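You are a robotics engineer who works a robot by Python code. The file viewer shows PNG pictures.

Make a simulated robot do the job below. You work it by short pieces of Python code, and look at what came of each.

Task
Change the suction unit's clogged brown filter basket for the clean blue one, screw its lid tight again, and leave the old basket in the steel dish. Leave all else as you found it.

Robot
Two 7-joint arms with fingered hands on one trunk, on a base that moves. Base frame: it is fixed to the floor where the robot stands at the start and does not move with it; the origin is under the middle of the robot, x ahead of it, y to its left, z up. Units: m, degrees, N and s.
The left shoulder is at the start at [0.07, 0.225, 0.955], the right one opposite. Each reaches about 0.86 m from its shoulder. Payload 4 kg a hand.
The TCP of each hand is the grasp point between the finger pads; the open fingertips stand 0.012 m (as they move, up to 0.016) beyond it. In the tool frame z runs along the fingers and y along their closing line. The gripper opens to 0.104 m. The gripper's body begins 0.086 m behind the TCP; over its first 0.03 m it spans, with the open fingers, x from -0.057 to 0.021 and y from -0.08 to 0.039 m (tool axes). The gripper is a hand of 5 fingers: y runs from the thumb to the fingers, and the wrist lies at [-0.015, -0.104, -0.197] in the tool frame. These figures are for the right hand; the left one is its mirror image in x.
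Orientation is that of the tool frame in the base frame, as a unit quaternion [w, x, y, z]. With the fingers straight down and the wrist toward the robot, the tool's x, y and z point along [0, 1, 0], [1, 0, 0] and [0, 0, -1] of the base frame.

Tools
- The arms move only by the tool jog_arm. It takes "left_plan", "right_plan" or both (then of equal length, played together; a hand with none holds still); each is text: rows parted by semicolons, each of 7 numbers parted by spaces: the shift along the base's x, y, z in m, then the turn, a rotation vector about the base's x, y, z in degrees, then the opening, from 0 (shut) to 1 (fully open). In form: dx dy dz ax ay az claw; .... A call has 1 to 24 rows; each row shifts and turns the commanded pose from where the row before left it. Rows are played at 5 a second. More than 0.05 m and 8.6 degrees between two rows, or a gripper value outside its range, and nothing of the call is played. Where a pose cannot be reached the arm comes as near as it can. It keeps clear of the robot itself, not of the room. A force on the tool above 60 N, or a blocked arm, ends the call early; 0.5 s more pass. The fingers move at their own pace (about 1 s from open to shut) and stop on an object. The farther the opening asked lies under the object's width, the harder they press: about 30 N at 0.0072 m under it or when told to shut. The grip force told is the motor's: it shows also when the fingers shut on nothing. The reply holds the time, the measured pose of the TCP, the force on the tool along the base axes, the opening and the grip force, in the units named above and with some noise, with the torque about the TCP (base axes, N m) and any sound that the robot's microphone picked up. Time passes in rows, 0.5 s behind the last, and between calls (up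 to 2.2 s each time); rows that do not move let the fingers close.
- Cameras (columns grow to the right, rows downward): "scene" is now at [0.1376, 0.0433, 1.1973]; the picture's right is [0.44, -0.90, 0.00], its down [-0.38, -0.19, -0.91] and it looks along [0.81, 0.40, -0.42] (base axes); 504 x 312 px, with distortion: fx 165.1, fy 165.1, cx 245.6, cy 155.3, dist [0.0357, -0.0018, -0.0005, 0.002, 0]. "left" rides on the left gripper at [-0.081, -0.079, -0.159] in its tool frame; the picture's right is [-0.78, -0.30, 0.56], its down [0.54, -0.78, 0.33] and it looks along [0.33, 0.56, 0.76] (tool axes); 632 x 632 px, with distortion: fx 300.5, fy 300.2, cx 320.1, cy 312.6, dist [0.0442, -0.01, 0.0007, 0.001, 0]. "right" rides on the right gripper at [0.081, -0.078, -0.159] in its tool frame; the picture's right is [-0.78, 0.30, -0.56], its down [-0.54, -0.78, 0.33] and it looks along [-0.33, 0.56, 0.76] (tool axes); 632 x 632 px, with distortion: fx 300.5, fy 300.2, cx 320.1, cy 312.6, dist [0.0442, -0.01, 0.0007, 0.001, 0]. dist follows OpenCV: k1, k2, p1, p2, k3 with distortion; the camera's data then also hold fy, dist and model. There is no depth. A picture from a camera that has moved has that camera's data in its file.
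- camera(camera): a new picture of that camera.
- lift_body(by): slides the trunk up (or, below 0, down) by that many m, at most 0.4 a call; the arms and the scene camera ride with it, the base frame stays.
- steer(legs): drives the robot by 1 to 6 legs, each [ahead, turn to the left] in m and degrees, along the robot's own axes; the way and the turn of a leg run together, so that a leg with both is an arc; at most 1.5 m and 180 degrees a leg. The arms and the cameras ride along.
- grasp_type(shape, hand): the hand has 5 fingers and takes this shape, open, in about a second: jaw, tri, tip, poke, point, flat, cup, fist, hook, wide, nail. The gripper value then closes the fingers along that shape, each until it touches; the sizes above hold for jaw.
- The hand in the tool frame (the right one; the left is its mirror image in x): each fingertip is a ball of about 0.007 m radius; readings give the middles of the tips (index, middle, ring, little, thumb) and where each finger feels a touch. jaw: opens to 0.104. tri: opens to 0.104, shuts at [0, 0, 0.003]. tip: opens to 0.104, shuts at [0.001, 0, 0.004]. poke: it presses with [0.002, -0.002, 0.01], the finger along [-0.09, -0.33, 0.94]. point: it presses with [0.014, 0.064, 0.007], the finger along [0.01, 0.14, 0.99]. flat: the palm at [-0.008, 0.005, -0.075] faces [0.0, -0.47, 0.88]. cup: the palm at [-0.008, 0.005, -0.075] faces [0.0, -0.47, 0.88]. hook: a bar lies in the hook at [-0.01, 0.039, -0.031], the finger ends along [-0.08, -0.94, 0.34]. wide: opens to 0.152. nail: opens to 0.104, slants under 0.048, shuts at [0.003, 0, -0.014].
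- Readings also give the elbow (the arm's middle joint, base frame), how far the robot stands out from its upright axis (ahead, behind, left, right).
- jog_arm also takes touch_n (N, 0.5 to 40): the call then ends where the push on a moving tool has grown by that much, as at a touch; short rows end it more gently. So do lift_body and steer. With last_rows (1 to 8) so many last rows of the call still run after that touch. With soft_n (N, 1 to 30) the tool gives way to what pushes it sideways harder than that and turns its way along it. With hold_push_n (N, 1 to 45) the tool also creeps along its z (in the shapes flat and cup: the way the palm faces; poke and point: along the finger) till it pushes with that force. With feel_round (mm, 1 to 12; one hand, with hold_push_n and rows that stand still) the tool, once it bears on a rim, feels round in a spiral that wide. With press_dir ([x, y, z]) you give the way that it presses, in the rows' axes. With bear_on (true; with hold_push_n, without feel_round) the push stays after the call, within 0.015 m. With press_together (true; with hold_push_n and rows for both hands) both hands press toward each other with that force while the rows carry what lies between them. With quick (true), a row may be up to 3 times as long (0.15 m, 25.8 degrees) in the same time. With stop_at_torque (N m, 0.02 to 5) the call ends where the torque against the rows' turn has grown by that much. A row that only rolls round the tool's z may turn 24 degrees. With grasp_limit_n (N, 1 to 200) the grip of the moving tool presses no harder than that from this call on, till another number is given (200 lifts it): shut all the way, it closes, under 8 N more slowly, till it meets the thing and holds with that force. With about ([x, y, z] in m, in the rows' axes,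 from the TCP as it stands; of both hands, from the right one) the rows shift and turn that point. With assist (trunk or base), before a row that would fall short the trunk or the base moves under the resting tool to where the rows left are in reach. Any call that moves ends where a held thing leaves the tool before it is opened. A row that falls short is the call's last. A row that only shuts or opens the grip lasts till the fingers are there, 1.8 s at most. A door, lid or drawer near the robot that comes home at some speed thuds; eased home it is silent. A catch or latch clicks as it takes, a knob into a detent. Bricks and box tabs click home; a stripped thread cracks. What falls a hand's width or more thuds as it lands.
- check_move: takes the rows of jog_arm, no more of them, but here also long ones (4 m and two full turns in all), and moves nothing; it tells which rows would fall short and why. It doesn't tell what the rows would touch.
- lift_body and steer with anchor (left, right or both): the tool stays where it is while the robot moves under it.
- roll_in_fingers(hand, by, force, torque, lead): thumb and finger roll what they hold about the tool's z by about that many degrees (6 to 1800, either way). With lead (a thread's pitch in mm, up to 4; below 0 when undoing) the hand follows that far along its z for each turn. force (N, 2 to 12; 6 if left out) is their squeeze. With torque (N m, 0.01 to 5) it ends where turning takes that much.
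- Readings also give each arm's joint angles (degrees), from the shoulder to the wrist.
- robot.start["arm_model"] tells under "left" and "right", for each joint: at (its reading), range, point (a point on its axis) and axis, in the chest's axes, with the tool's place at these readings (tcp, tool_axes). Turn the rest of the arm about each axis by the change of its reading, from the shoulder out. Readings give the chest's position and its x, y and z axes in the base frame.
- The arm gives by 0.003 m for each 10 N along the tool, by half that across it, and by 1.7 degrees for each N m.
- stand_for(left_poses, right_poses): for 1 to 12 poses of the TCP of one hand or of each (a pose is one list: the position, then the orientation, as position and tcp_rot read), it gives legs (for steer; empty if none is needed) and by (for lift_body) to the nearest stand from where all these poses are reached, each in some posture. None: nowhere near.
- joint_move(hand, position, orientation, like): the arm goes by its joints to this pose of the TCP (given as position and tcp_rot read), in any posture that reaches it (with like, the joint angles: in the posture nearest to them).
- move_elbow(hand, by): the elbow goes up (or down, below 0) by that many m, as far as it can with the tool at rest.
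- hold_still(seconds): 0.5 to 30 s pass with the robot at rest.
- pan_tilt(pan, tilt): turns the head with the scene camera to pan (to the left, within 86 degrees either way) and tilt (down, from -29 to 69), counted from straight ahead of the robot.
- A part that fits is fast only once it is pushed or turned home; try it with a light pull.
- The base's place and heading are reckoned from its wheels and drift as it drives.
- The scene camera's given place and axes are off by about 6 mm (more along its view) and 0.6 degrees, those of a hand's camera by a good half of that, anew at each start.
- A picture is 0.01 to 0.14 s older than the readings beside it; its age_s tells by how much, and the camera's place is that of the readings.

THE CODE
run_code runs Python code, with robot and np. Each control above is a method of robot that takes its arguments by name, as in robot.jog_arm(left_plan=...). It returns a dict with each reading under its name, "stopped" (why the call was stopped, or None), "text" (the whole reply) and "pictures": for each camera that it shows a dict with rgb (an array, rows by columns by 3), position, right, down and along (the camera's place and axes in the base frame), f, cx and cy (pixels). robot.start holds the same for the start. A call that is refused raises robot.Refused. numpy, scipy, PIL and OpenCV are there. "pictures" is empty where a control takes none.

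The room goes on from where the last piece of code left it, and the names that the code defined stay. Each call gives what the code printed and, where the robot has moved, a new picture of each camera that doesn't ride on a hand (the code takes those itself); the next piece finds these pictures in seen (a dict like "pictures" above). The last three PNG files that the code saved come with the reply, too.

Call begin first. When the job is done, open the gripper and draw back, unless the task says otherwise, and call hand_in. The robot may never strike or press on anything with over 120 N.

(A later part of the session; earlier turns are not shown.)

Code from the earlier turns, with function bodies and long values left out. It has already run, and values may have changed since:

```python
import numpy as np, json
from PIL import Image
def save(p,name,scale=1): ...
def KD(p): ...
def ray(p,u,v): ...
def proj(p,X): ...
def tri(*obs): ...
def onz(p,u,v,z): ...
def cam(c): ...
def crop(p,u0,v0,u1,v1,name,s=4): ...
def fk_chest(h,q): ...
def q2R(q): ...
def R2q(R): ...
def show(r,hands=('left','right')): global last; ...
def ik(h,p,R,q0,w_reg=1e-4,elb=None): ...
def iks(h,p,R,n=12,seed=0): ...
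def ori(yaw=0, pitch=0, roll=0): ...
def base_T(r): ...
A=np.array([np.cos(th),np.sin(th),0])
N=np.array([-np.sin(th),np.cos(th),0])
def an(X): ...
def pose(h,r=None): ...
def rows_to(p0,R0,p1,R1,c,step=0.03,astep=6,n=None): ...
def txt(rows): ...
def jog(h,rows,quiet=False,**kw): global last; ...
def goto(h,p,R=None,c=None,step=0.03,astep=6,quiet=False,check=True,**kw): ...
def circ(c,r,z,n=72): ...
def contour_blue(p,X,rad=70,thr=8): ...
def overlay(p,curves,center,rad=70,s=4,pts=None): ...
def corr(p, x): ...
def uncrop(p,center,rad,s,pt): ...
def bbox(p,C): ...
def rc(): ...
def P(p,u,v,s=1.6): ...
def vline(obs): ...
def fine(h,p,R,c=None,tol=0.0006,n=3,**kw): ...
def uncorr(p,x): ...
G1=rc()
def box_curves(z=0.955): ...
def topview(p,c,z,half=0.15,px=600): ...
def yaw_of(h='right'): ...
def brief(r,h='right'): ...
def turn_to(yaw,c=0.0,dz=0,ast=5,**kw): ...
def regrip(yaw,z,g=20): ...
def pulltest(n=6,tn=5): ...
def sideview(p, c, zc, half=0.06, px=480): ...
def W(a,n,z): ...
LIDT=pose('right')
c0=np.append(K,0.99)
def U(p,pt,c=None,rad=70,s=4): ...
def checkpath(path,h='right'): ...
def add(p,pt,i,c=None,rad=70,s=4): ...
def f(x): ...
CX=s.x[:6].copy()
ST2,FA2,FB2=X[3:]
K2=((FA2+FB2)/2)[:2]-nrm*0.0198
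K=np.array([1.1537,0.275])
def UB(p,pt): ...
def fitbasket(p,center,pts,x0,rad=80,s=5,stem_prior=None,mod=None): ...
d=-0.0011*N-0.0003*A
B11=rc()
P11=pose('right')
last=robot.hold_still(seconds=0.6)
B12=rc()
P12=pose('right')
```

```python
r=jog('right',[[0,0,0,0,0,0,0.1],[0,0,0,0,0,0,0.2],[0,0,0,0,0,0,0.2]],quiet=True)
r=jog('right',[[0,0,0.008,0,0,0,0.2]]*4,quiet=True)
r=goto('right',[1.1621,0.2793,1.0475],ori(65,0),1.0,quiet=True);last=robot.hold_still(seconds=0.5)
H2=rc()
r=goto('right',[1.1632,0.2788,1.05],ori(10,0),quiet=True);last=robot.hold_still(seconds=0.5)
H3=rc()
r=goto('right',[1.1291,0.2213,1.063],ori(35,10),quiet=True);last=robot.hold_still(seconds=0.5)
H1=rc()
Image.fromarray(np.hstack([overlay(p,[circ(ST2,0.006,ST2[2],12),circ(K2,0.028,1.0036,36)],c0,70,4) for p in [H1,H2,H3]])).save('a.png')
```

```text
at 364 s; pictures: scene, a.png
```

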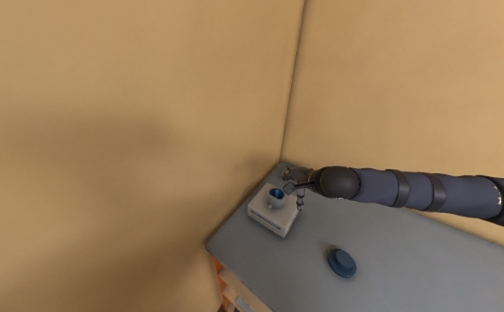

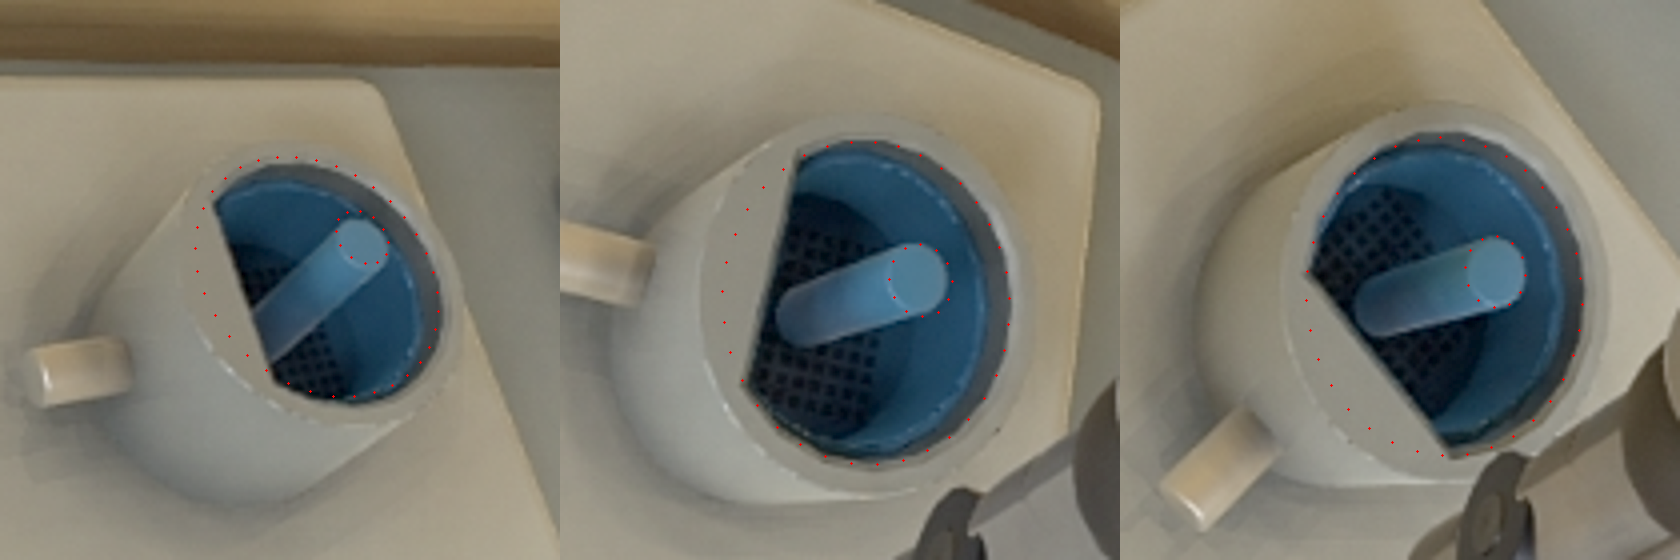

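```python
r=goto('right',W(1.10,0.36,1.08),ori(15),quiet=True)
r=robot.lift_body(by=0.09,anchor='right');show(r)
LT=LIDT[0]+[-0.001,-0.006,0]
for y in [-30,-10,10,30]:
    print(y);checkpath([(LT+[0,0,0.1],ori(y)),(LT,ori(y)),(LT+[0,0,0.18],ori(y)),(np.append(K,1.09),ori(60)),(np.append(K,1.03),ori(60)),(np.append(K,1.03),ori(-10))])
```

```text
t 369.9 stopped: None | base [0.5801, 0.1453, 33.7] chest z 1.3626 out [0.526, 0.27, 0.424, 0.617]
left p [0.4727, 0.4516, 0.5622] y [ 0.925 -0.271 -0.265] z [-0.254  0.075 -0.964] F [-0.7, 1.0, -0.2] T [0.01, 0.02, -0.01] w 0.1037 g 0.1
   q [-23.0, 24.0, -23.0, 48.4, -77.4, 17.7, 63.1] elb [0.3577, 0.4186, 1.076]
right p [1.1502, 0.1069, 1.0774] y [ 0.965  0.263 -0.006] z [-0.006 -0.001 -1.   ] F [0.1, -0.6, 0.0] T [-0.03, -0.02, -0.01] w 0.0958 g 0.0
   q [88.6, 80.0, -107.3, 129.2, -139.9, 66.2, -98.2] elb [1.0071, -0.2318, 1.356]
-30
right hand would fall short: row 3, 4 (row 3: joint 4 at its end (1 is at the shoulder); short by 0.039 m and 0.0 degrees; another posture of the arm reaches the last pose; with assist the robot looks for a place from which the rows are in reach)
-10
right hand would fall short: row 2, 3, 4 (row 2: joint 3, 5 at its end (1 is at the shoulder); short by 0.071 m and 1.0 degrees; another posture of the arm reaches the last pose; with assist the robot looks for a place from which the rows are in reach)
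10
right hand would fall short: row 1, 2, 3, 4 (row 1: joint 3, 5 at its end (1 is at the shoulder); short by 0.011 m and 1.0 degrees; another posture of the arm reaches the last pose; with assist the robot looks for a place from which the rows are in reach)
30
right hand would fall short: row 3 (row 3: joint 4 at its end (1 is at the shoulder); short by 0.023 m and 0.0 degrees; another posture of the arm reaches the last pose; with assist the robot looks for a place from which the rows are in reach)
at 370 s; pictures: scene
```

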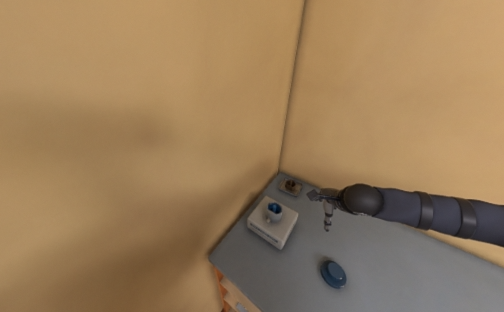

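```python
r=robot.steer(legs=[[-0.07,0]]);show(r,('right',))
r=robot.lift_body(by=-0.03,anchor='right')
last=robot.hold_still(seconds=1.0)
checkpath([(LT+[0,0,0.1],ori(35)),(LT,ori(35)),(LT+[0,0,0.18],ori(35)),(np.append(K,1.09),ori(58)),(np.append(K,1.03),ori(58)),(np.append(K,1.03),ori(-15))])
r=goto('right',[1.1291,0.2213,1.063],ori(35,10),quiet=True);last=robot.hold_still(seconds=0.5)
J1=rc()
r=goto('right',[1.1632,0.2788,1.05],ori(0,0),quiet=True);last=robot.hold_still(seconds=0.5)
J3=rc()
r=goto('right',[1.1621,0.2793,1.0475],ori(55,0),1.0,quiet=True);last=robot.hold_still(seconds=0.5)
J2=rc();show(last,('right',))
Image.fromarray(np.hstack([overlay(p,[circ(ST2,0.006,ST2[2],12),circ(K2,0.028,1.0036,36)],c0,70,4) for p in [J1,J2,J3]])).save('a.png')
```

```text
t 373.7 stopped: None | base [0.5177, 0.1051, 33.7] chest z 1.364 out [0.527, 0.27, 0.425, 0.617]
right p [1.0913, 0.0692, 1.0778] y [ 0.965  0.263 -0.006] z [-0.006 -0.001 -1.   ] F [0.0, -0.1, 0.2] T [0.01, -0.03, -0.02] w 0.0958 g 0.1
   q [88.7, 80.0, -107.3, 129.2, -139.9, 66.2, -98.2] elb [0.946, -0.272, 1.3551]
every row is in reach
t 384.1 stopped: None | base [0.5178, 0.1052, 33.7] chest z 1.3339 out [0.705, 0.27, 0.425, 0.531]
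right p [1.1617, 0.2775, 1.0484] y [0.572 0.82  0.001] z [-0.001  0.003 -1.   ] F [0.0, -0.3, 0.0] T [0.01, -0.02, 0.01] w 0.0958 g 0.1
   q [88.0, 48.0, -102.6, 91.5, -111.5, 42.6, -146.8] elb [1.0317, -0.1062, 1.3226]
  >> left_mean force: [-0.32, 0.36, 0.23]
  >> right_mean force: [-0.12, 0.05, 0.2]
at 384 s; pictures: scene, a.png
```

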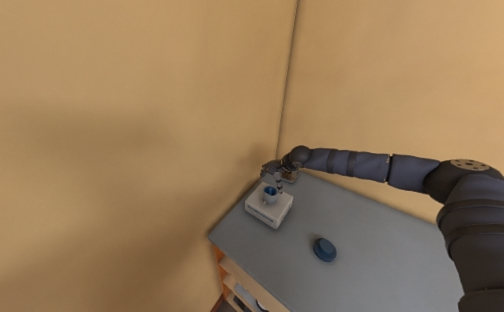

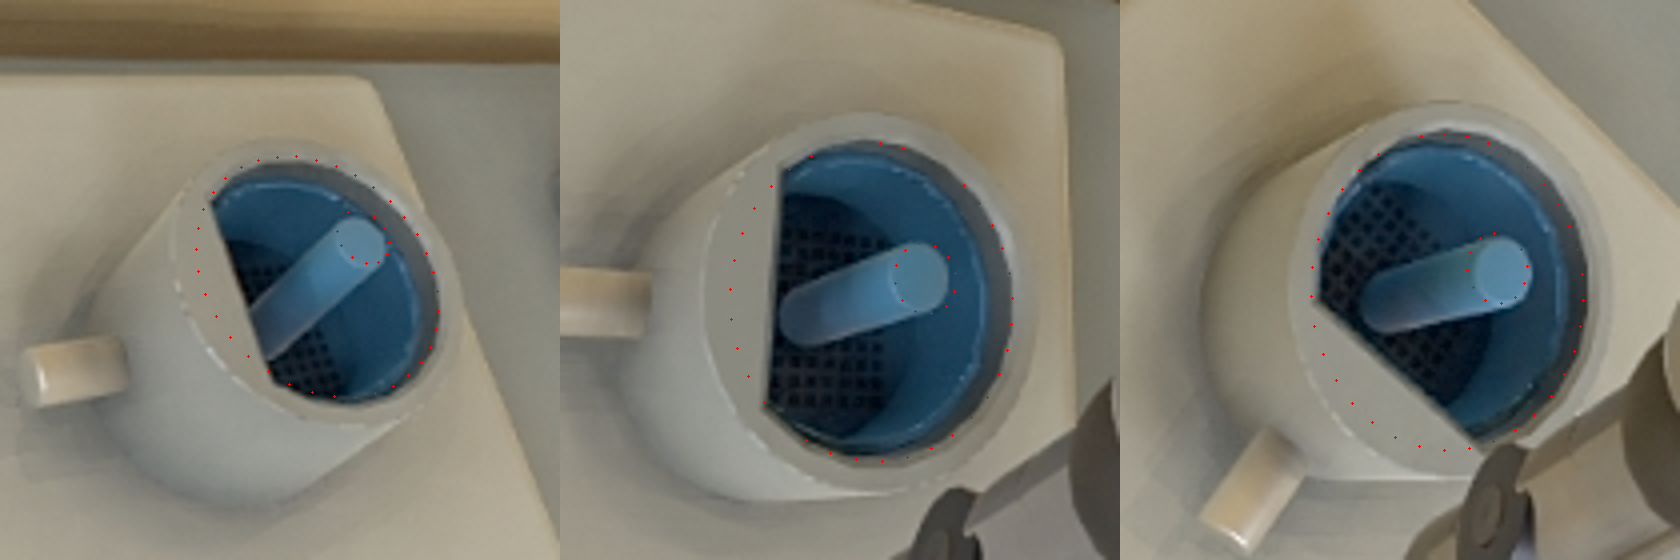

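```python
r=goto('right',W(1.08,0.42,1.08),ori(45),quiet=True)
r=goto('right',LT+[0,0,0.10],ori(35),quiet=True)
r=goto('right',LT+[0,0,0.04],ori(35),0.72,quiet=True);last=robot.hold_still(seconds=0.5);show(last,('right',))
M1=rc()
Image.fromarray(np.hstack([overlay(M1,[circ(LT,0.0237,0.916,36),circ(LT,0.040,0.879,36)],LT,80,5),topview(M1,LT,0.916,0.05,800)])).save('a.png')
```

```text
t 391.7 stopped: None | base [0.5178, 0.1052, 33.7] chest z 1.3329 out [0.472, 0.27, 0.424, 0.622]
right p [1.0593, 0.0194, 0.952] y [ 0.821  0.571 -0.003] z [-0.003 -0.001 -1.   ] F [-0.8, -0.8, -0.8] T [0.01, 0.0, 0.0] w 0.0743 g 0.0
   q [71.8, 88.1, -111.5, 124.9, -157.9, 37.8, -107.8] elb [0.9098, -0.3038, 1.3168]
  >> left_mean force: [-0.2, -0.24, -0.42]
  >> right_mean force: [-0.16, 0.16, -0.06]
at 392 s; pictures: scene, a.png
```

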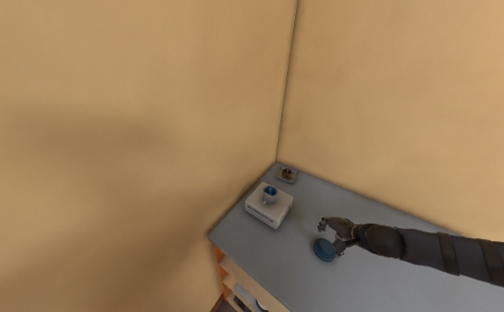

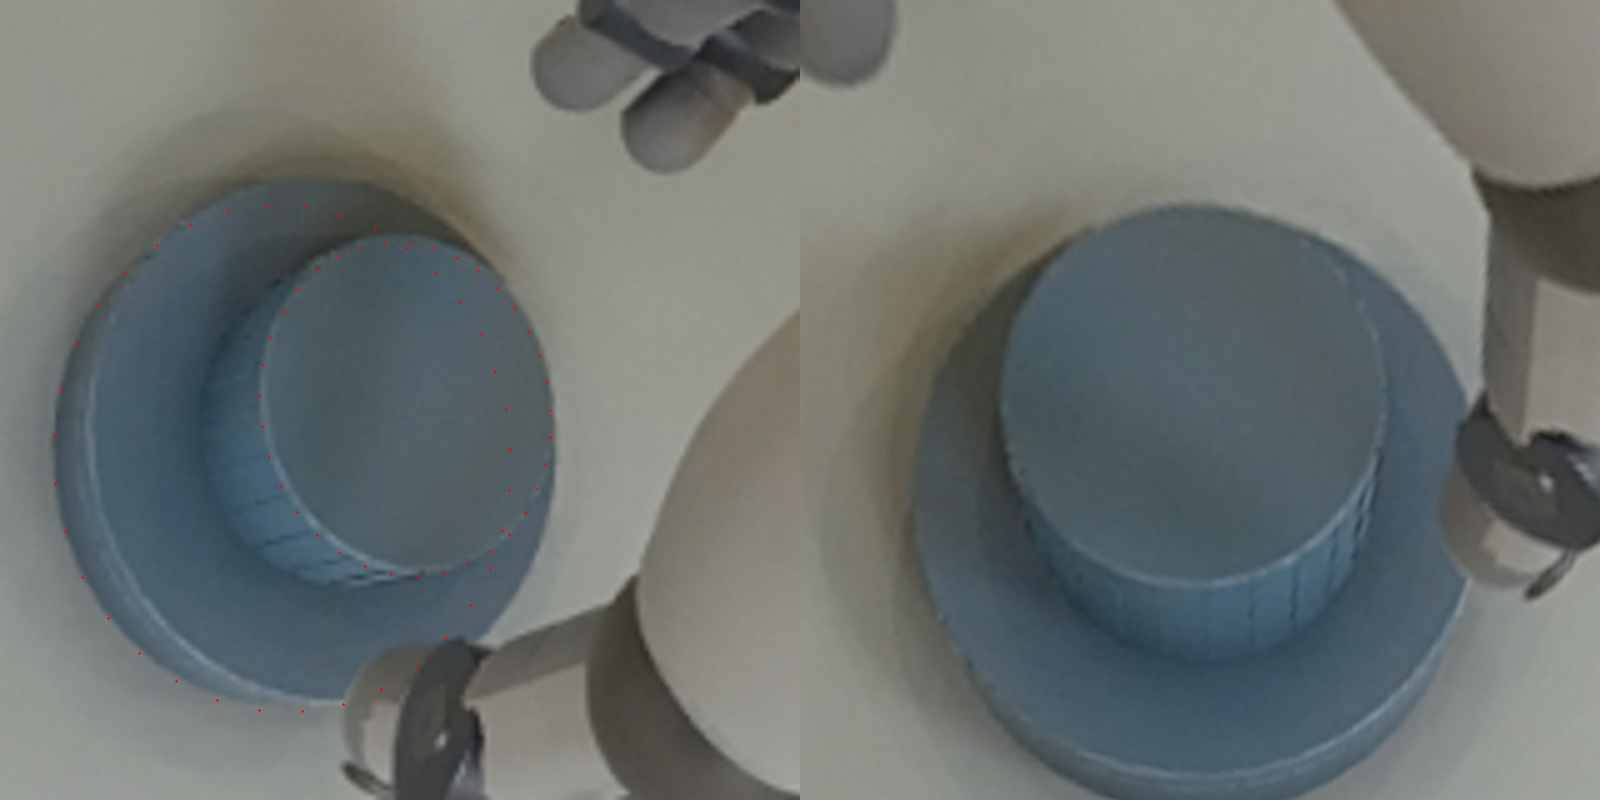

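```python
LT2=LT+0.0007*A+0.0007*N;LT2[2]=0.9125
r=goto('right',LT2+[0,0,0.01],ori(35),step=0.006,touch_n=4,quiet=True)
fine('right',LT2,ori(35),n=2,step=0.005,touch_n=4)
r=jog('right',[[0,0,0,0,0,0,0.0]]*3,grasp_limit_n=20)
LG=pose('right');M2=rc()
r=jog('right',[[0,0,0.005,0,0,0,0]]*4,quiet=True)
r=robot.hold_still(seconds=0.6);show(r,('right',))
M3=rc();P3=pose('right')
Image.fromarray(np.hstack([overlay(M2,[circ(LG[0],0.0237,0.916,36),circ(LG[0],0.040,0.879,36)],LG[0],80,5),overlay(M3,[circ(P3[0],0.0237,P3[0][2]+0.003,36),circ(P3[0],0.040,P3[0][2]-0.034,36)],P3[0],80,5)])).save('a.png')
```

```text
t 396.0 stopped: None | base [0.5178, 0.1052, 33.7] chest z 1.3349 out [0.473, 0.27, 0.421, 0.619]
right p [1.0594, 0.0214, 0.9108] y [0.818 0.575 0.001] z [-0.001  0.003 -1.   ] F [0.1, -0.1, -0.4] T [0.04, -0.01, 0.0] w 0.0743 g 0.0
   q [23.5, 82.9, -67.1, 119.4, -164.3, 36.5, -106.6] elb [0.9107, -0.2965, 1.2854]
  >> right joints allow a turn about the tool's z of: [0.0, -20.0]
t 398.1 stopped: None | base [0.5178, 0.1052, 33.7] chest z 1.3349 out [0.463, 0.27, 0.421, 0.619]
right p [1.0594, 0.0215, 0.9109] y [0.818 0.575 0.001] z [-0.001  0.003 -1.   ] F [0.6, -0.6, 0.1] T [-0.06, 0.01, 0.0] w 0.0394 g 20.4
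   q [23.4, 82.9, -67.1, 119.4, -164.4, 36.6, -106.4] elb [0.9107, -0.2965, 1.2854]
  >> left_mean force: [-0.18, 0.14, -0.1]
  >> right_mean force: [0.01, 0.19, -0.01]
  >> right_touch: [[0.0084, 0.022, 0.0044], [-0.0081, 0.0208, 0.0043], -, -, [-0.0001, -0.0256, 0.0029]]
  >> right joints allow a turn about the tool's z of: [0.0, -20.0]
t 399.9 stopped: None | base [0.5178, 0.1052, 33.7] chest z 1.3349 out [0.462, 0.27, 0.421, 0.621]
right p [1.0584, 0.0222, 0.9325] y [0.818 0.575 0.001] z [-0.001  0.003 -1.   ] F [-0.3, 0.3, -0.9] T [0.0, 0.0, 0.04] w 0.0378 g 20.0
   q [24.7, 85.2, -66.1, 122.3, -160.9, 37.7, -108.2] elb [0.9102, -0.3005, 1.2985]
  >> left_mean force: [-0.17, 0.0, -0.25]
  >> right_mean force: [0.16, -0.19, -0.69]
  >> right_touch: [[0.008, 0.0219, 0.0049], [-0.0064, 0.0209, 0.0048], -, -, [0.0013, -0.0252, 0.003]]
at 400 s; pictures: scene, a.png
```

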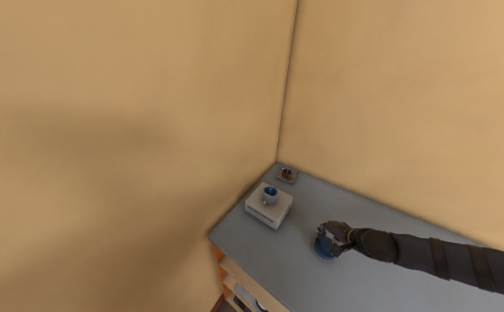

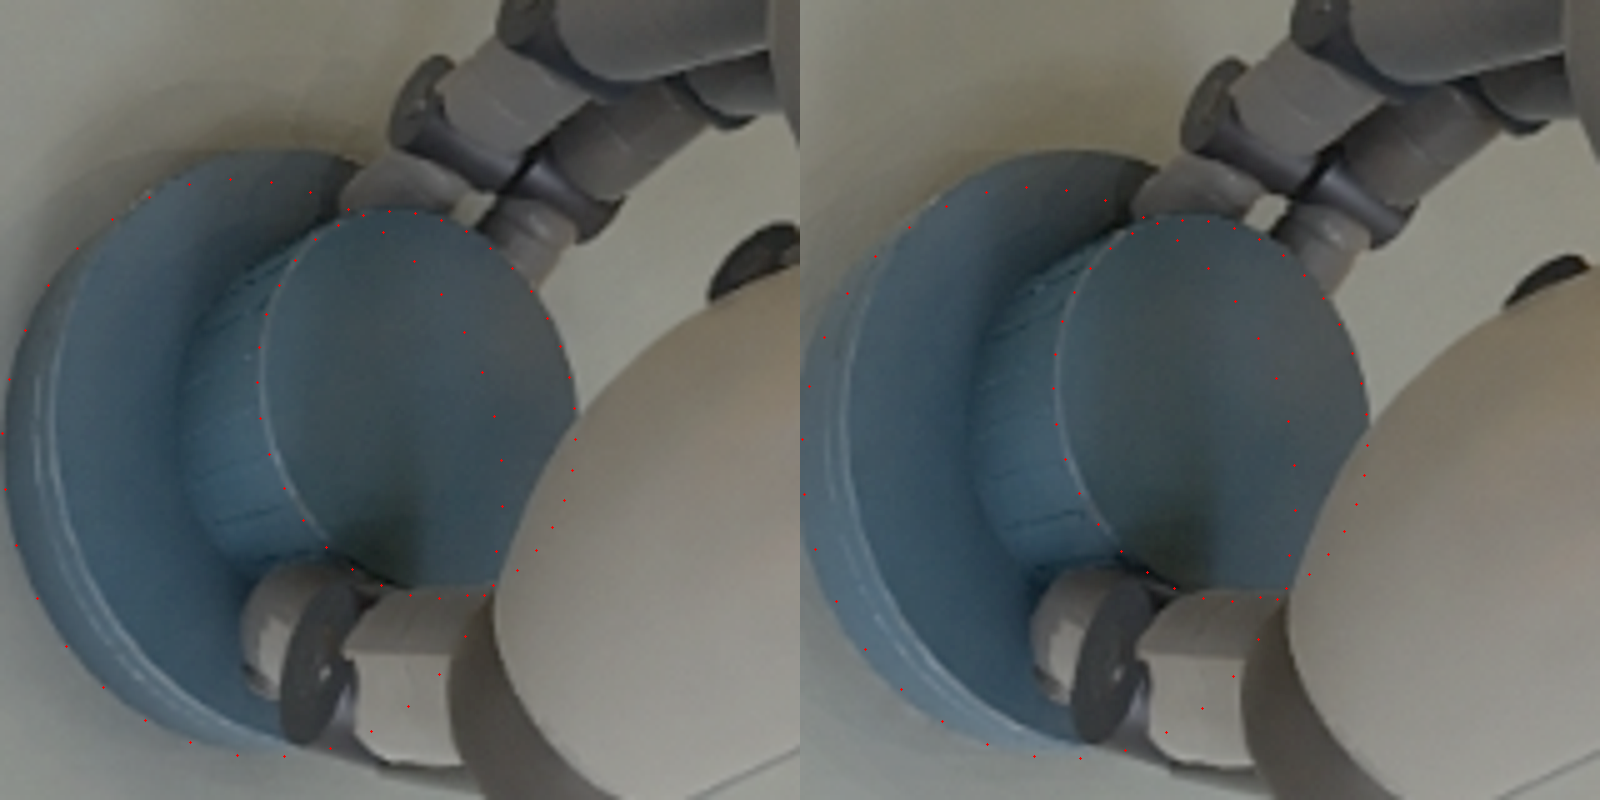

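```python
r=goto('right',np.append(P3[0][:2],1.0)+0.02*A+0.02*N,ori(42),step=0.015,quiet=True)
r=goto('right',W(1.07,0.36,1.09),ori(48),step=0.02,quiet=True)
KT=np.array([1.1535,0.2758])
r=goto('right',np.append(KT,1.09),ori(58),step=0.02,quiet=True)
r=goto('right',np.append(KT,1.05),ori(58),step=0.006,touch_n=3,quiet=True)
fine('right',np.append(KT,1.045),ori(58),n=2,touch_n=3)
M4=rc();P4=pose('right');print(last['right_touch'])
Image.fromarray(np.hstack([overlay(M4,[circ(P4[0],0.0237,P4[0][2]+0.005,36),circ(P4[0],0.040,P4[0][2]-0.032,36),circ(K2,0.033,0.957,36)],P4[0]-[0,0,0.03],100,4),topview(M4,K2,0.957,0.07,800)])).save('a.png')
```

```text
t 409.5 stopped: None | base [0.5178, 0.1052, 33.7] chest z 1.3349 out [0.683, 0.27, 0.421, 0.526]
right p [1.1522, 0.2753, 1.0433] y [0.527 0.85  0.004] z [ 0.006  0.    -1.   ] F [-0.2, 0.8, -0.3] T [0.02, 0.02, 0.01] w 0.0377 g 19.8
   q [56.2, 44.9, -57.7, 92.8, -123.5, 61.6, -163.1] elb [1.0017, -0.1108, 1.2056]
  >> right_touch: [[0.0071, 0.0215, 0.0044], [-0.0069, 0.0212, 0.003], -, -, [0.0006, -0.0256, 0.0032]]
  >> right joints allow a turn about the tool's z of: [170.0, 0.0]
[[0.0071, 0.0215, 0.0044], [-0.0069, 0.0212, 0.003], None, None, [0.0006, -0.0256, 0.0032]]
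at 410 s; pictures: scene, a.png
```

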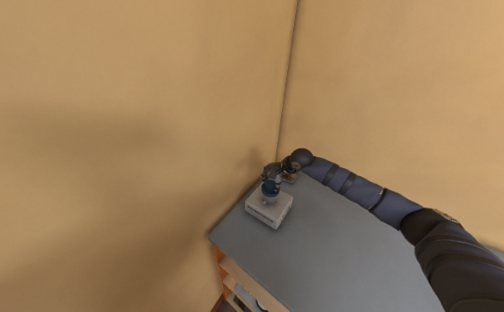

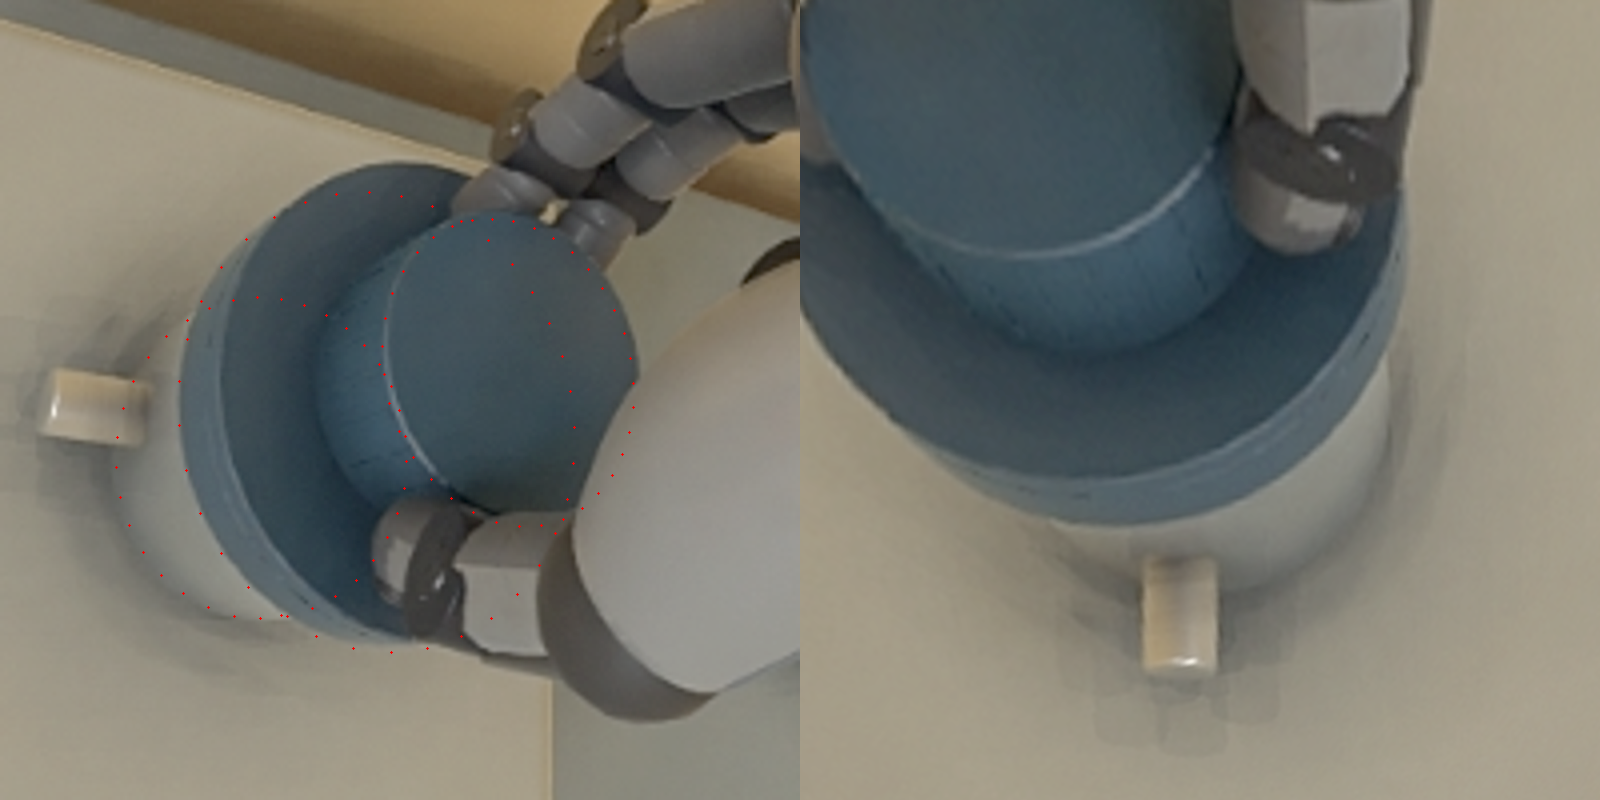

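```python
r=jog('right',[[0.0006,-0.0003,-0.001,0,0,0,0]]+[[0,0,-0.001,0,0,0,0]]*19,touch_n=4)
r=robot.hold_still(seconds=0.6);show(r,('right',))
M5=rc();P5=pose('right')
Image.fromarray(np.hstack([overlay(M5,[circ(K2,0.0237,P5[0][2]+0.005,36),circ(K2,0.040,P5[0][2]-0.032,36),circ(K2,0.033,0.957,36)],P5[0]-[0,0,0.03],100,4),topview(M5,K2,0.957,0.07,800)])).save('a.png')
```

```text
t 413.3 stopped: stopped in row 16 (right hand): the force on the tool changed by as much as was asked; the commanded pose now lies on the row's line, as far along as the tool got | base [0.5178, 0.1052, 33.7] chest z 1.333 out [0.684, 0.27, 0.425, 0.525]
right p [1.1543, 0.2754, 1.0308] y [0.524 0.852 0.004] z [ 0.008 -0.    -1.   ] F [2.3, -0.5, 0.2] T [0.01, 0.0, 0.0] w 0.0376 g 19.9
   q [54.8, 44.5, -57.3, 91.9, -124.3, 60.6, -163.7] elb [0.9998, -0.1091, 1.1998]
  >> right_touch: [[0.0072, 0.0206, 0.0037], [-0.0067, 0.0223, 0.0036], -, -, [-0.0005, -0.026, 0.0029]]
  >> right joints allow a turn about the tool's z of: [170.0, 0.0]
  >> stopped in row 16 (right hand): the force on the tool changed by as much as was asked; the commanded pose now lies on the row's line, as far along as the tool got
t 413.9 stopped: None | base [0.5178, 0.1052, 33.7] chest z 1.333 out [0.684, 0.27, 0.425, 0.525]
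right p [1.1544, 0.2754, 1.0308] y [0.524 0.852 0.004] z [ 0.008 -0.    -1.   ] F [3.4, -1.2, 1.0] T [-0.03, 0.07, 0.04] w 0.0376 g 19.7
   q [54.9, 44.5, -57.3, 91.9, -124.3, 60.6, -163.8] elb [0.9998, -0.1091, 1.1998]
  >> left_mean force: [0.1, 0.04, 0.24]
  >> right_mean force: [2.96, -1.54, 1.21]
  >> right_touch: [[0.0072, 0.0223, 0.0044], [-0.0068, 0.021, 0.0031], -, -, [0.0002, -0.0257, 0.0028]]
at 414 s; pictures: scene, a.png
```

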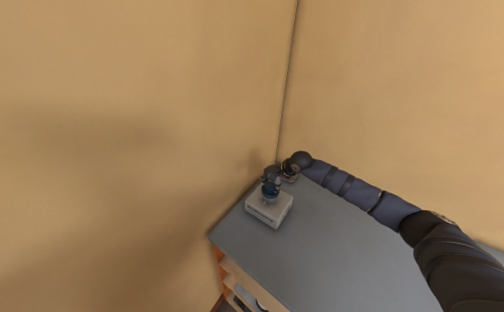

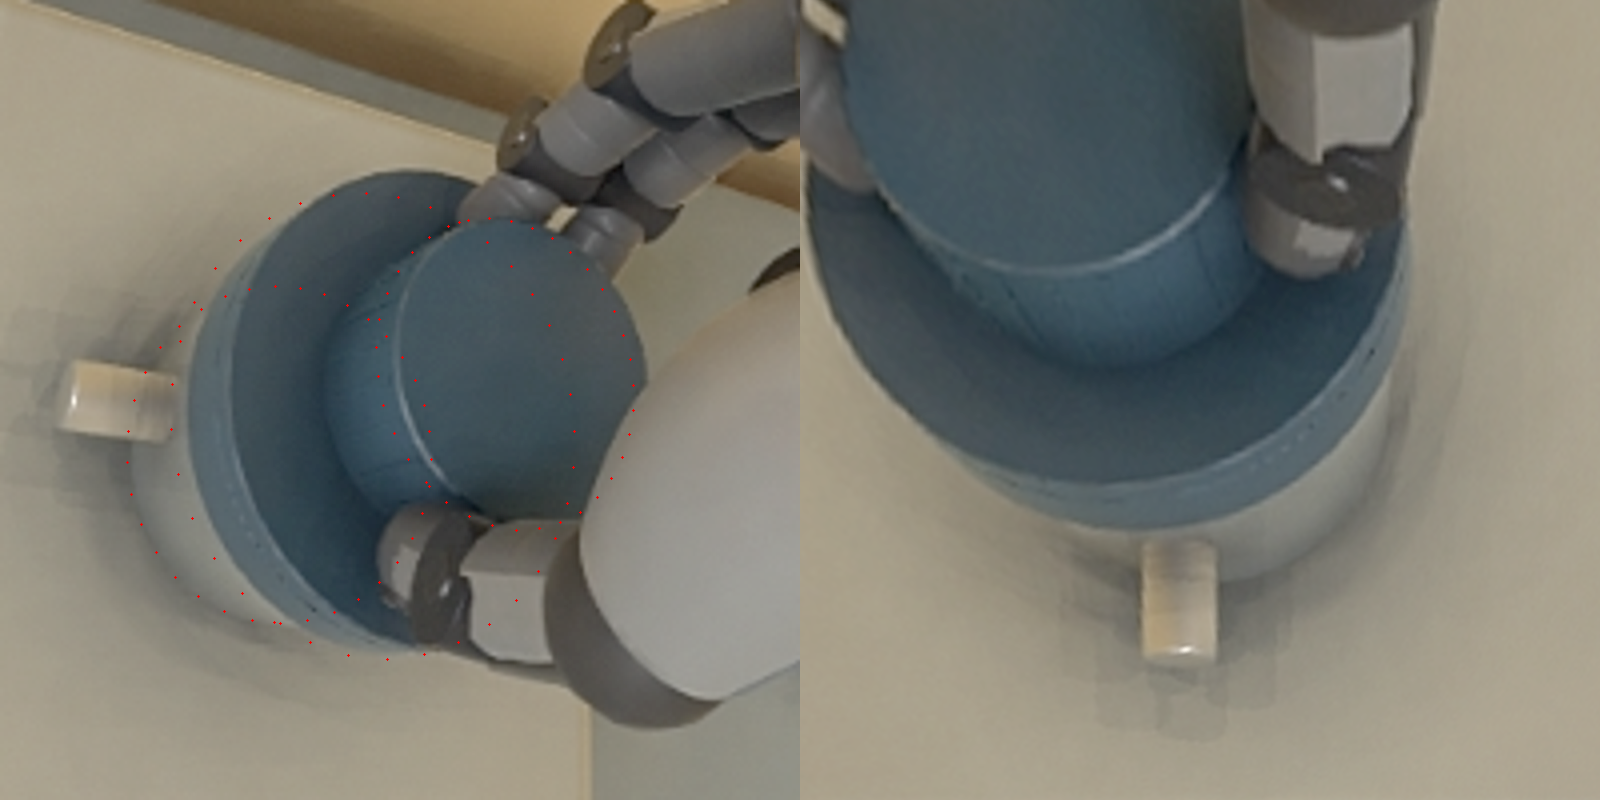

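```python
r=jog('right',[[0.0004,-0.0002,0,0,0,0,0]],quiet=True)
y0=yaw_of()
r=jog('right',[[0,0,0,0,0,-4,0]]*17+[[0,0,0,0,0,0,0]]*2,hold_push_n=3,stop_at_torque=0.25)
tot2=y0-yaw_of();print(tot2)
r,r2=pulltest(6,4)
```

```text
t 418.3 stopped: None | base [0.5178, 0.1052, 33.7] chest z 1.333 out [0.669, 0.27, 0.425, 0.449]
right p [1.154, 0.2735, 1.0298] y [ 0.985 -0.17   0.008] z [ 0.008 -0.001 -1.   ] F [1.9, -4.9, 2.7] T [0.01, 0.02, 0.0] w 0.0376 g 19.9
   q [55.5, 28.7, -58.2, 89.9, -158.8, 101.1, -94.8] elb [0.9929, -0.0219, 1.1739]
  >> left_mean force: [-0.27, 0.51, -0.46]
  >> right_mean force: [2.82, -2.88, 2.19]
  >> right_touch: [[0.0073, 0.0225, 0.0041], [-0.0076, 0.0216, 0.0033], -, -, [0.0008, -0.0255, 0.0033]]
  >> right joints allow a turn about the tool's z of: [100.0, -70.0]
68.24176113740546
pull: dz 0.0003 stopped in row 4 (ri [1.58, -3.69, -0.24] [[0.007, 0.0216, 0.004], [-0.0065, 0.0211, 0.0027], None, None, [0.0008, -0.0249, 0.003]]
at 420 s; pictures: scene
```

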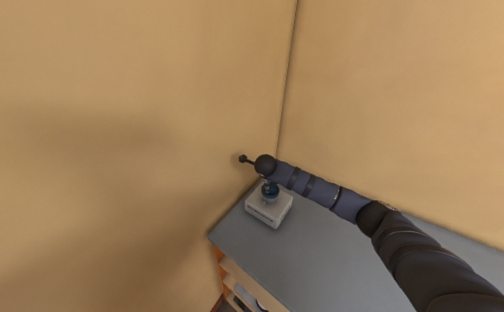

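```python
r,r2=pulltest(8,5)
if r['stopped']:
    K=np.array([1.1543,0.2742])
    r=jog('right',[[0,0,0,0,0,0,0.65]],quiet=True)
    r=goto('right',[K[0],K[1],1.031],ori(20),quiet=True)
    last=robot.move_elbow(hand='right',by=0.08);show(last,('right',))
    for i in range(3):
        regrip(56,1.0305-0.0006*i)
        r,d=turn_to(-14,dz=-0.0008,stop_at_torque=0.25);tot2-=d;brief(r);print(tot2,r.get('right_mean force'))
        if r['stopped']:break
    M6=rc()
    Image.fromarray(np.hstack([overlay(p,[circ(k,0.0237,1.033,36)],np.append(k,1.01),80,5) for p,k in [(corr(uncorr(G1,np.array([-0.0039,0.0027,0.0006,0.0054,0.0031,-0.0028])),CX),np.array([1.153,0.2793])),(M6,K)]])).save('a.png')
```

```text
pull: dz 0.0001 stopped in row 5 (ri [1.68, -4.08, -0.61] [[0.0066, 0.0222, 0.0033], [-0.0065, 0.0214, 0.0036], None, None, [0.0005, -0.0256, 0.0026]]
t 427.0 stopped: None | base [0.5178, 0.1052, 33.7] chest z 1.3349 out [0.687, 0.27, 0.424, 0.505]
right p [1.1527, 0.2751, 1.0318] y [0.94  0.341 0.004] z [ 0.004  0.002 -1.   ] F [0.1, -0.3, -0.6] T [-0.01, 0.0, -0.05] w 0.0673 g 0.1
   q [85.9, 42.2, -103.0, 96.3, -133.3, 65.2, -97.3] elb [1.034, -0.0728, 1.3106]
yaw 55.9 p [1.1536, 0.2735, 1.0305] F [1.1, 1.0, 0.4] T [0.02, 0.0, 0.03] w 0.0399 g 20.4  []
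   [[0.0083, 0.0231, 0.0049], [-0.0072, 0.0231, 0.0035], None, None, [0.0, -0.0234, 0.0023]] [0.27, 0.28, 0.06]
yaw -14.0 p [1.1538, 0.2732, 1.0303] F [0.9, 1.2, 2.5] T [-0.01, -0.01, 0.06] w 0.0376 g 19.4  []
138.1317316085487 [0.56, 0.15, 2.14]
yaw 55.8 p [1.1572, 0.2744, 1.0297] F [0.5, 1.0, -0.2] T [0.0, -0.04, 0.01] w 0.0386 g 13.8  []
   [[0.0085, 0.0221, 0.0038], [-0.0075, 0.0208, 0.0036], None, None, [0.0, -0.0251, 0.0028]] [0.39, 0.33, 0.0]
yaw -13.7 p [1.1546, 0.2711, 1.0303] F [1.3, -2.2, 1.5] T [0.01, -0.03, 0.06] w 0.0373 g 19.9  []
207.6607947885836 [0.76, -2.11, 1.63]
yaw 55.7 p [1.1549, 0.2741, 1.0285] F [0.4, -0.8, -0.9] T [-0.02, -0.01, -0.01] w 0.0395 g 17.3  []
   [[0.0081, 0.0217, 0.0046], [-0.0083, 0.0219, 0.0045], None, None, [-0.0002, -0.0247, 0.0033]] [0.29, 0.03, -0.08]
yaw -13.6 p [1.1546, 0.2742, 1.0283] F [0.0, -1.6, 2.3] T [0.01, -0.03, 0.05] w 0.0366 g 20.0  []
276.9771699660921 [0.47, -2.17, 2.62]
at 453 s; pictures: scene, a.png
```

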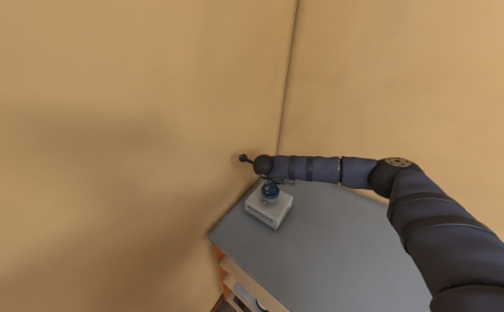

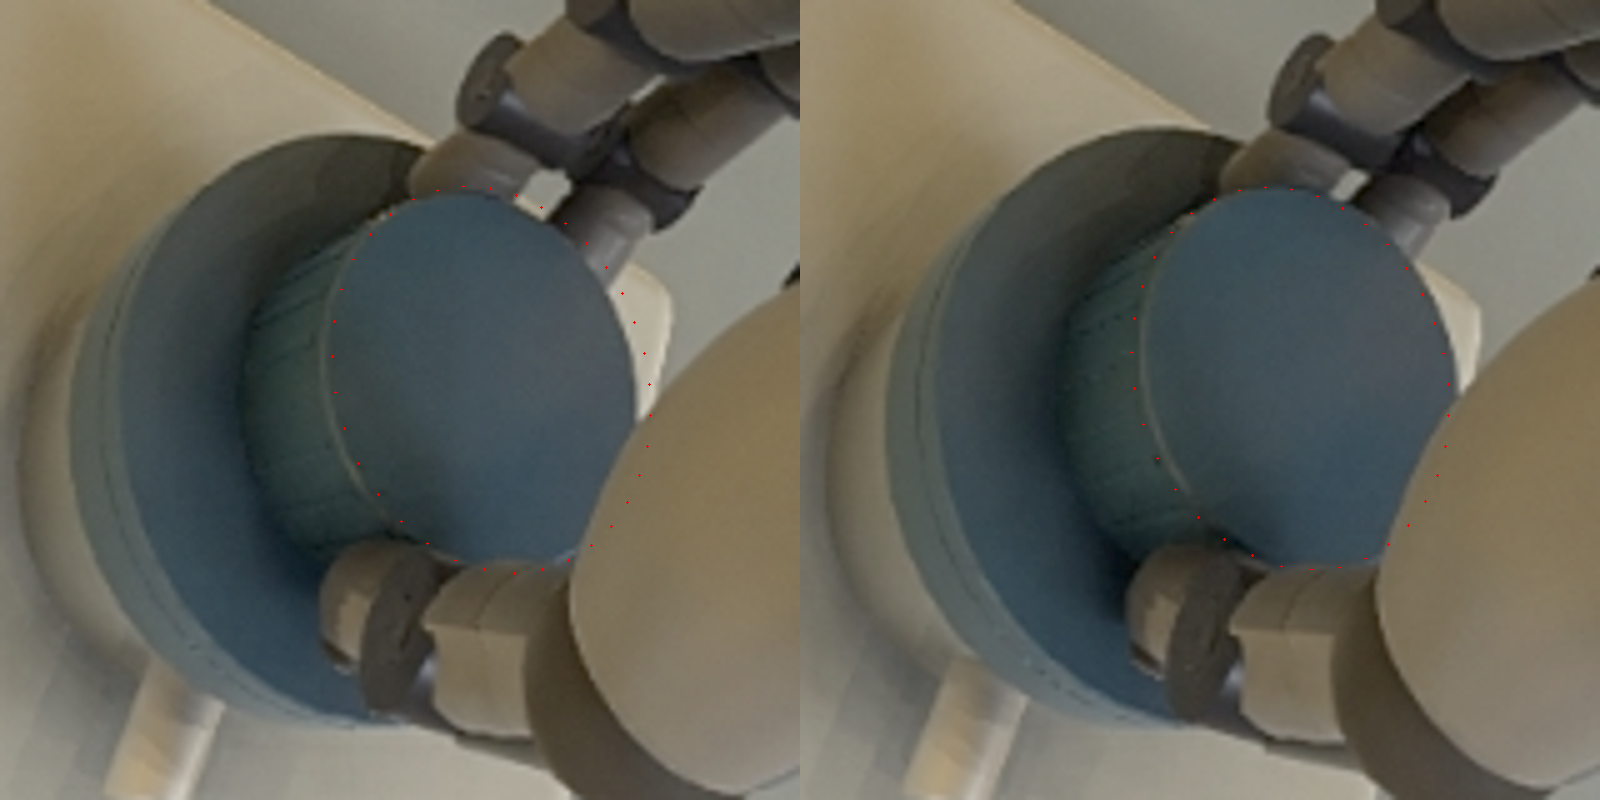

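```python
K=np.array([1.1545,0.274])
for i in range(7):
    regrip(56,max(1.0292-0.0005*i,1.0262),g=25)
    r,d=turn_to(-14,dz=-0.0005,ast=4,stop_at_torque=0.2);tot2-=d;brief(r);print(tot2,r.get('right_mean force'))
    if r['stopped'] or abs(r['right_wrist_torque'][2])>0.15:break
M7=rc()
Image.fromarray(np.hstack([topview(M6,K,0.955),topview(M7,K,0.955)])).save('a.png')
```

```text
yaw 55.6 p [1.1556, 0.2731, 1.0289] F [1.3, 1.0, -0.1] T [-0.02, 0.0, -0.02] w 0.0357 g 25.8  []
   [[0.0076, 0.022, 0.0041], [-0.0068, 0.0208, 0.0045], None, None, [0.0, -0.0249, 0.0025]] [0.65, 0.31, -0.13]
yaw -13.6 p [1.1543, 0.2721, 1.0285] F [-2.6, -2.1, 0.2] T [-0.02, -0.01, 0.01] w 0.0347 g 25.1  []
346.18368320517465 [-2.34, -3.09, -0.43]
yaw 56.3 p [1.1553, 0.2749, 1.0303] F [1.5, 1.0, -0.2] T [-0.01, 0.0, 0.0] w 0.0359 g 17.3  []
   [[0.0075, 0.0219, 0.0038], [-0.0066, 0.0228, 0.0034], None, None, [0.001, -0.0249, 0.0033]] [0.35, 0.36, 0.23]
yaw -13.8 p [1.1541, 0.2737, 1.0296] F [0.1, -1.9, -0.1] T [-0.02, 0.0, 0.04] w 0.0345 g 25.2  []
416.2750568194 [0.68, -1.91, -0.48]
yaw 55.9 p [1.1545, 0.275, 1.0268] F [0.0, 0.4, 0.6] T [-0.01, 0.02, -0.01] w 0.0366 g 25.5  []
   [[0.0077, 0.0213, 0.0043], [-0.0081, 0.0217, 0.003], None, None, [-0.0003, -0.0235, 0.0031]] [0.26, 0.35, 0.14]
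yaw -13.8 p [1.1548, 0.2744, 1.0267] F [-2.3, -1.1, -0.3] T [-0.01, 0.04, 0.0] w 0.035 g 24.8  []
486.0035611822136 [-0.99, -1.3, -0.24]
yaw 55.9 p [1.1544, 0.2741, 1.0271] F [-0.1, 1.3, -0.7] T [-0.01, -0.04, 0.02] w 0.0393 g 25.2  []
   [[0.0072, 0.0217, 0.0039], [-0.0082, 0.022, 0.0034], None, None, [0.0002, -0.0254, 0.0027]] [0.39, 0.52, 0.06]
yaw -13.8 p [1.1535, 0.2737, 1.027] F [2.8, -0.3, 0.7] T [-0.03, 0.02, 0.05] w 0.0364 g 25.3  []
555.7320526904061 [2.19, -0.24, 0.4]
yaw 55.8 p [1.154, 0.2739, 1.0261] F [0.2, -0.7, -0.7] T [0.02, 0.02, -0.01] w 0.0387 g 25.8  []
   [[0.0083, 0.0224, 0.0041], [-0.008, 0.0222, 0.0035], None, None, [0.0002, -0.0251, 0.0028]] [-0.05, -0.08, 0.26]
yaw -14.0 p [1.1536, 0.2724, 1.026] F [-0.4, -2.7, -0.5] T [-0.04, 0.06, 0.04] w 0.036 g 24.8  []
625.5116859041536 [-0.05, -2.86, 0.05]
yaw 56.2 p [1.1544, 0.2738, 1.0267] F [-0.2, -0.4, 0.2] T [0.0, 0.02, 0.05] w 0.0392 g 25.4  []
   [[0.0085, 0.0219, 0.0034], [-0.008, 0.0232, 0.0029], None, None, [-0.0009, -0.0239, 0.0032]] [0.29, 0.05, -0.04]
yaw -14.2 p [1.1546, 0.2738, 1.0265] F [1.5, 2.5, -0.6] T [0.02, -0.02, 0.03] w 0.0368 g 24.7  []
695.9049964910525 [1.74, 1.27, 0.21]
yaw 56.3 p [1.155, 0.2737, 1.0254] F [-0.3, 1.9, -0.5] T [-0.01, -0.01, -0.04] w 0.0369 g 25.0  []
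   [[0.0081, 0.0235, 0.0038], [-0.0082, 0.0217, 0.0044], None, None, [0.0004, -0.0233, 0.0033]] [0.04, 0.15, 0.14]
t 525.5 stopped: stopped in row 6 (right hand): the torque grew by the amount asked; the commanded pose is now the measured one | base [0.5178, 0.1052, 33.7] chest z 1.3372 out [0.683, 0.27, 0.42, 0.523]
right p [1.1549, 0.2739, 1.0254] y [ 0.785  0.62  -0.003] z [-0.005  0.003 -1.   ] F [-0.7, -0.2, 0.8] T [-0.01, 0.02, 0.22] w 0.0361 g 24.7
   q [87.2, 45.7, -106.1, 95.2, -127.8, 49.7, -116.9] elb [1.0311, -0.0937, 1.3187]
  >> right_touch: [[0.0073, 0.022, 0.0042], [-0.0069, 0.0226, 0.0043], -, -, [-0.0008, -0.0243, 0.003]]
  >> right joints allow a turn about the tool's z of: [140.0, -30.0]
  >> stopped in row 6 (right hand): the torque grew by the amount asked; the commanded pose is now the measured one
yaw 38.3 p [1.1549, 0.2739, 1.0254] F [-0.7, -0.2, 0.8] T [-0.01, 0.02, 0.22] w 0.0361 g 24.7 stopped in row 6 (right hand): the torque grew by the amount asked; the commanded pose is now the measured one []
713.8829194641339 None
at 526 s; pictures: scene, a.png
```

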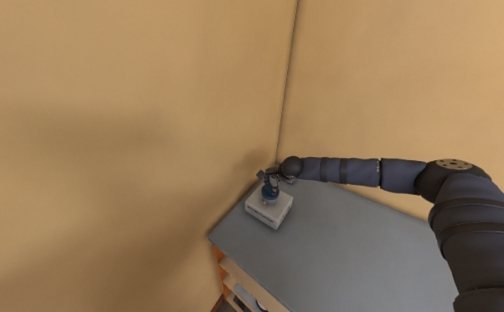

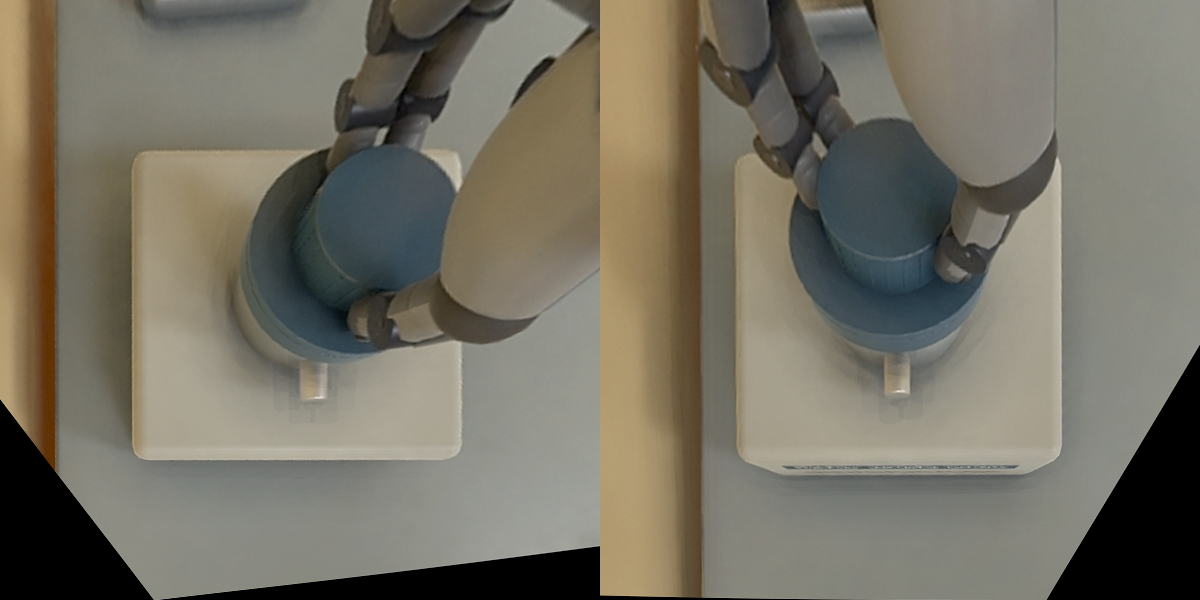

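```python
r=jog('right',[[0,0,0,0,0,0,0.0]]*2,grasp_limit_n=35,quiet=True);brief(r)
for i in range(12):
    y0=yaw_of()
    r=jog('right',[[0,0,0,0,0,-1,0.0]]*2+[[0,0,0,0,0,0,0.0]],quiet=True);tot2+=y0-yaw_of()
    T=np.mean([r['right_wrist_torque'][2]]+[robot.hold_still(seconds=0.5)['right_wrist_torque'][2] for k in range(1)])
    print('tot %.1f T %.2f'%(tot2,T),r['right_wrist_force'],r['right_gripper_width'],r['right_grip_force'],r['right_touch'][0],r['right_touch'][4],[l for l in r['text'].split('\n') if 'sound' in l or 'hear' in l])
    if T>0.52:break
M8=rc()
Image.fromarray(np.hstack([topview(M7,K,0.955),topview(M8,K,0.955)])).save('a.png')
```

```text
yaw 38.3 p [1.1547, 0.2739, 1.0254] F [-0.5, -0.1, -0.5] T [0.04, 0.02, 0.24] w 0.0352 g 30.3  []
tot 715.9 T 0.26 [-0.4, -0.3, -0.1] 0.0346 30.0 [0.0068, 0.024, 0.0037] [0.0001, -0.0237, 0.0029] []
tot 717.7 T 0.30 [0.1, -1.4, -0.3] 0.0347 30.4 [0.0064, 0.022, 0.0035] [-0.0001, -0.0241, 0.0029] []
tot 719.6 T 0.31 [-0.3, -2.6, -0.4] 0.0344 30.0 [0.0065, 0.0229, 0.004] [-0.0001, -0.0238, 0.0033] []
tot 721.2 T 0.33 [-0.4, -1.4, -1.4] 0.0345 30.0 [0.0072, 0.0223, 0.0039] [0.0002, -0.0239, 0.0034] []
tot 723.6 T 0.36 [-1.5, -3.0, -1.6] 0.0344 29.8 [0.0071, 0.023, 0.0032] [0.0002, -0.024, 0.0029] []
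tot 725.5 T 0.34 [0.9, -2.8, -0.3] 0.0344 29.8 [0.0063, 0.0232, 0.0041] [-0.0005, -0.0242, 0.003] []
tot 727.7 T 0.35 [0.7, -2.6, 0.4] 0.0344 29.6 [0.0075, 0.0227, 0.0044] [-0.0004, -0.0246, 0.0028] []
tot 729.3 T 0.42 [-0.5, -2.1, 0.3] 0.0341 30.5 [0.0078, 0.0235, 0.0043] [0.0002, -0.0233, 0.0037] []
tot 731.5 T 0.45 [-1.3, -1.9, -0.6] 0.0338 29.4 [0.0076, 0.0223, 0.0046] [-0.0015, -0.0236, 0.0036] []
tot 733.1 T 0.57 [-0.3, -1.2, -2.6] 0.0333 30.0 [0.0079, 0.022, 0.0032] [-0.0021, -0.0237, 0.0029] []
at 539 s; pictures: scene, a.png
```

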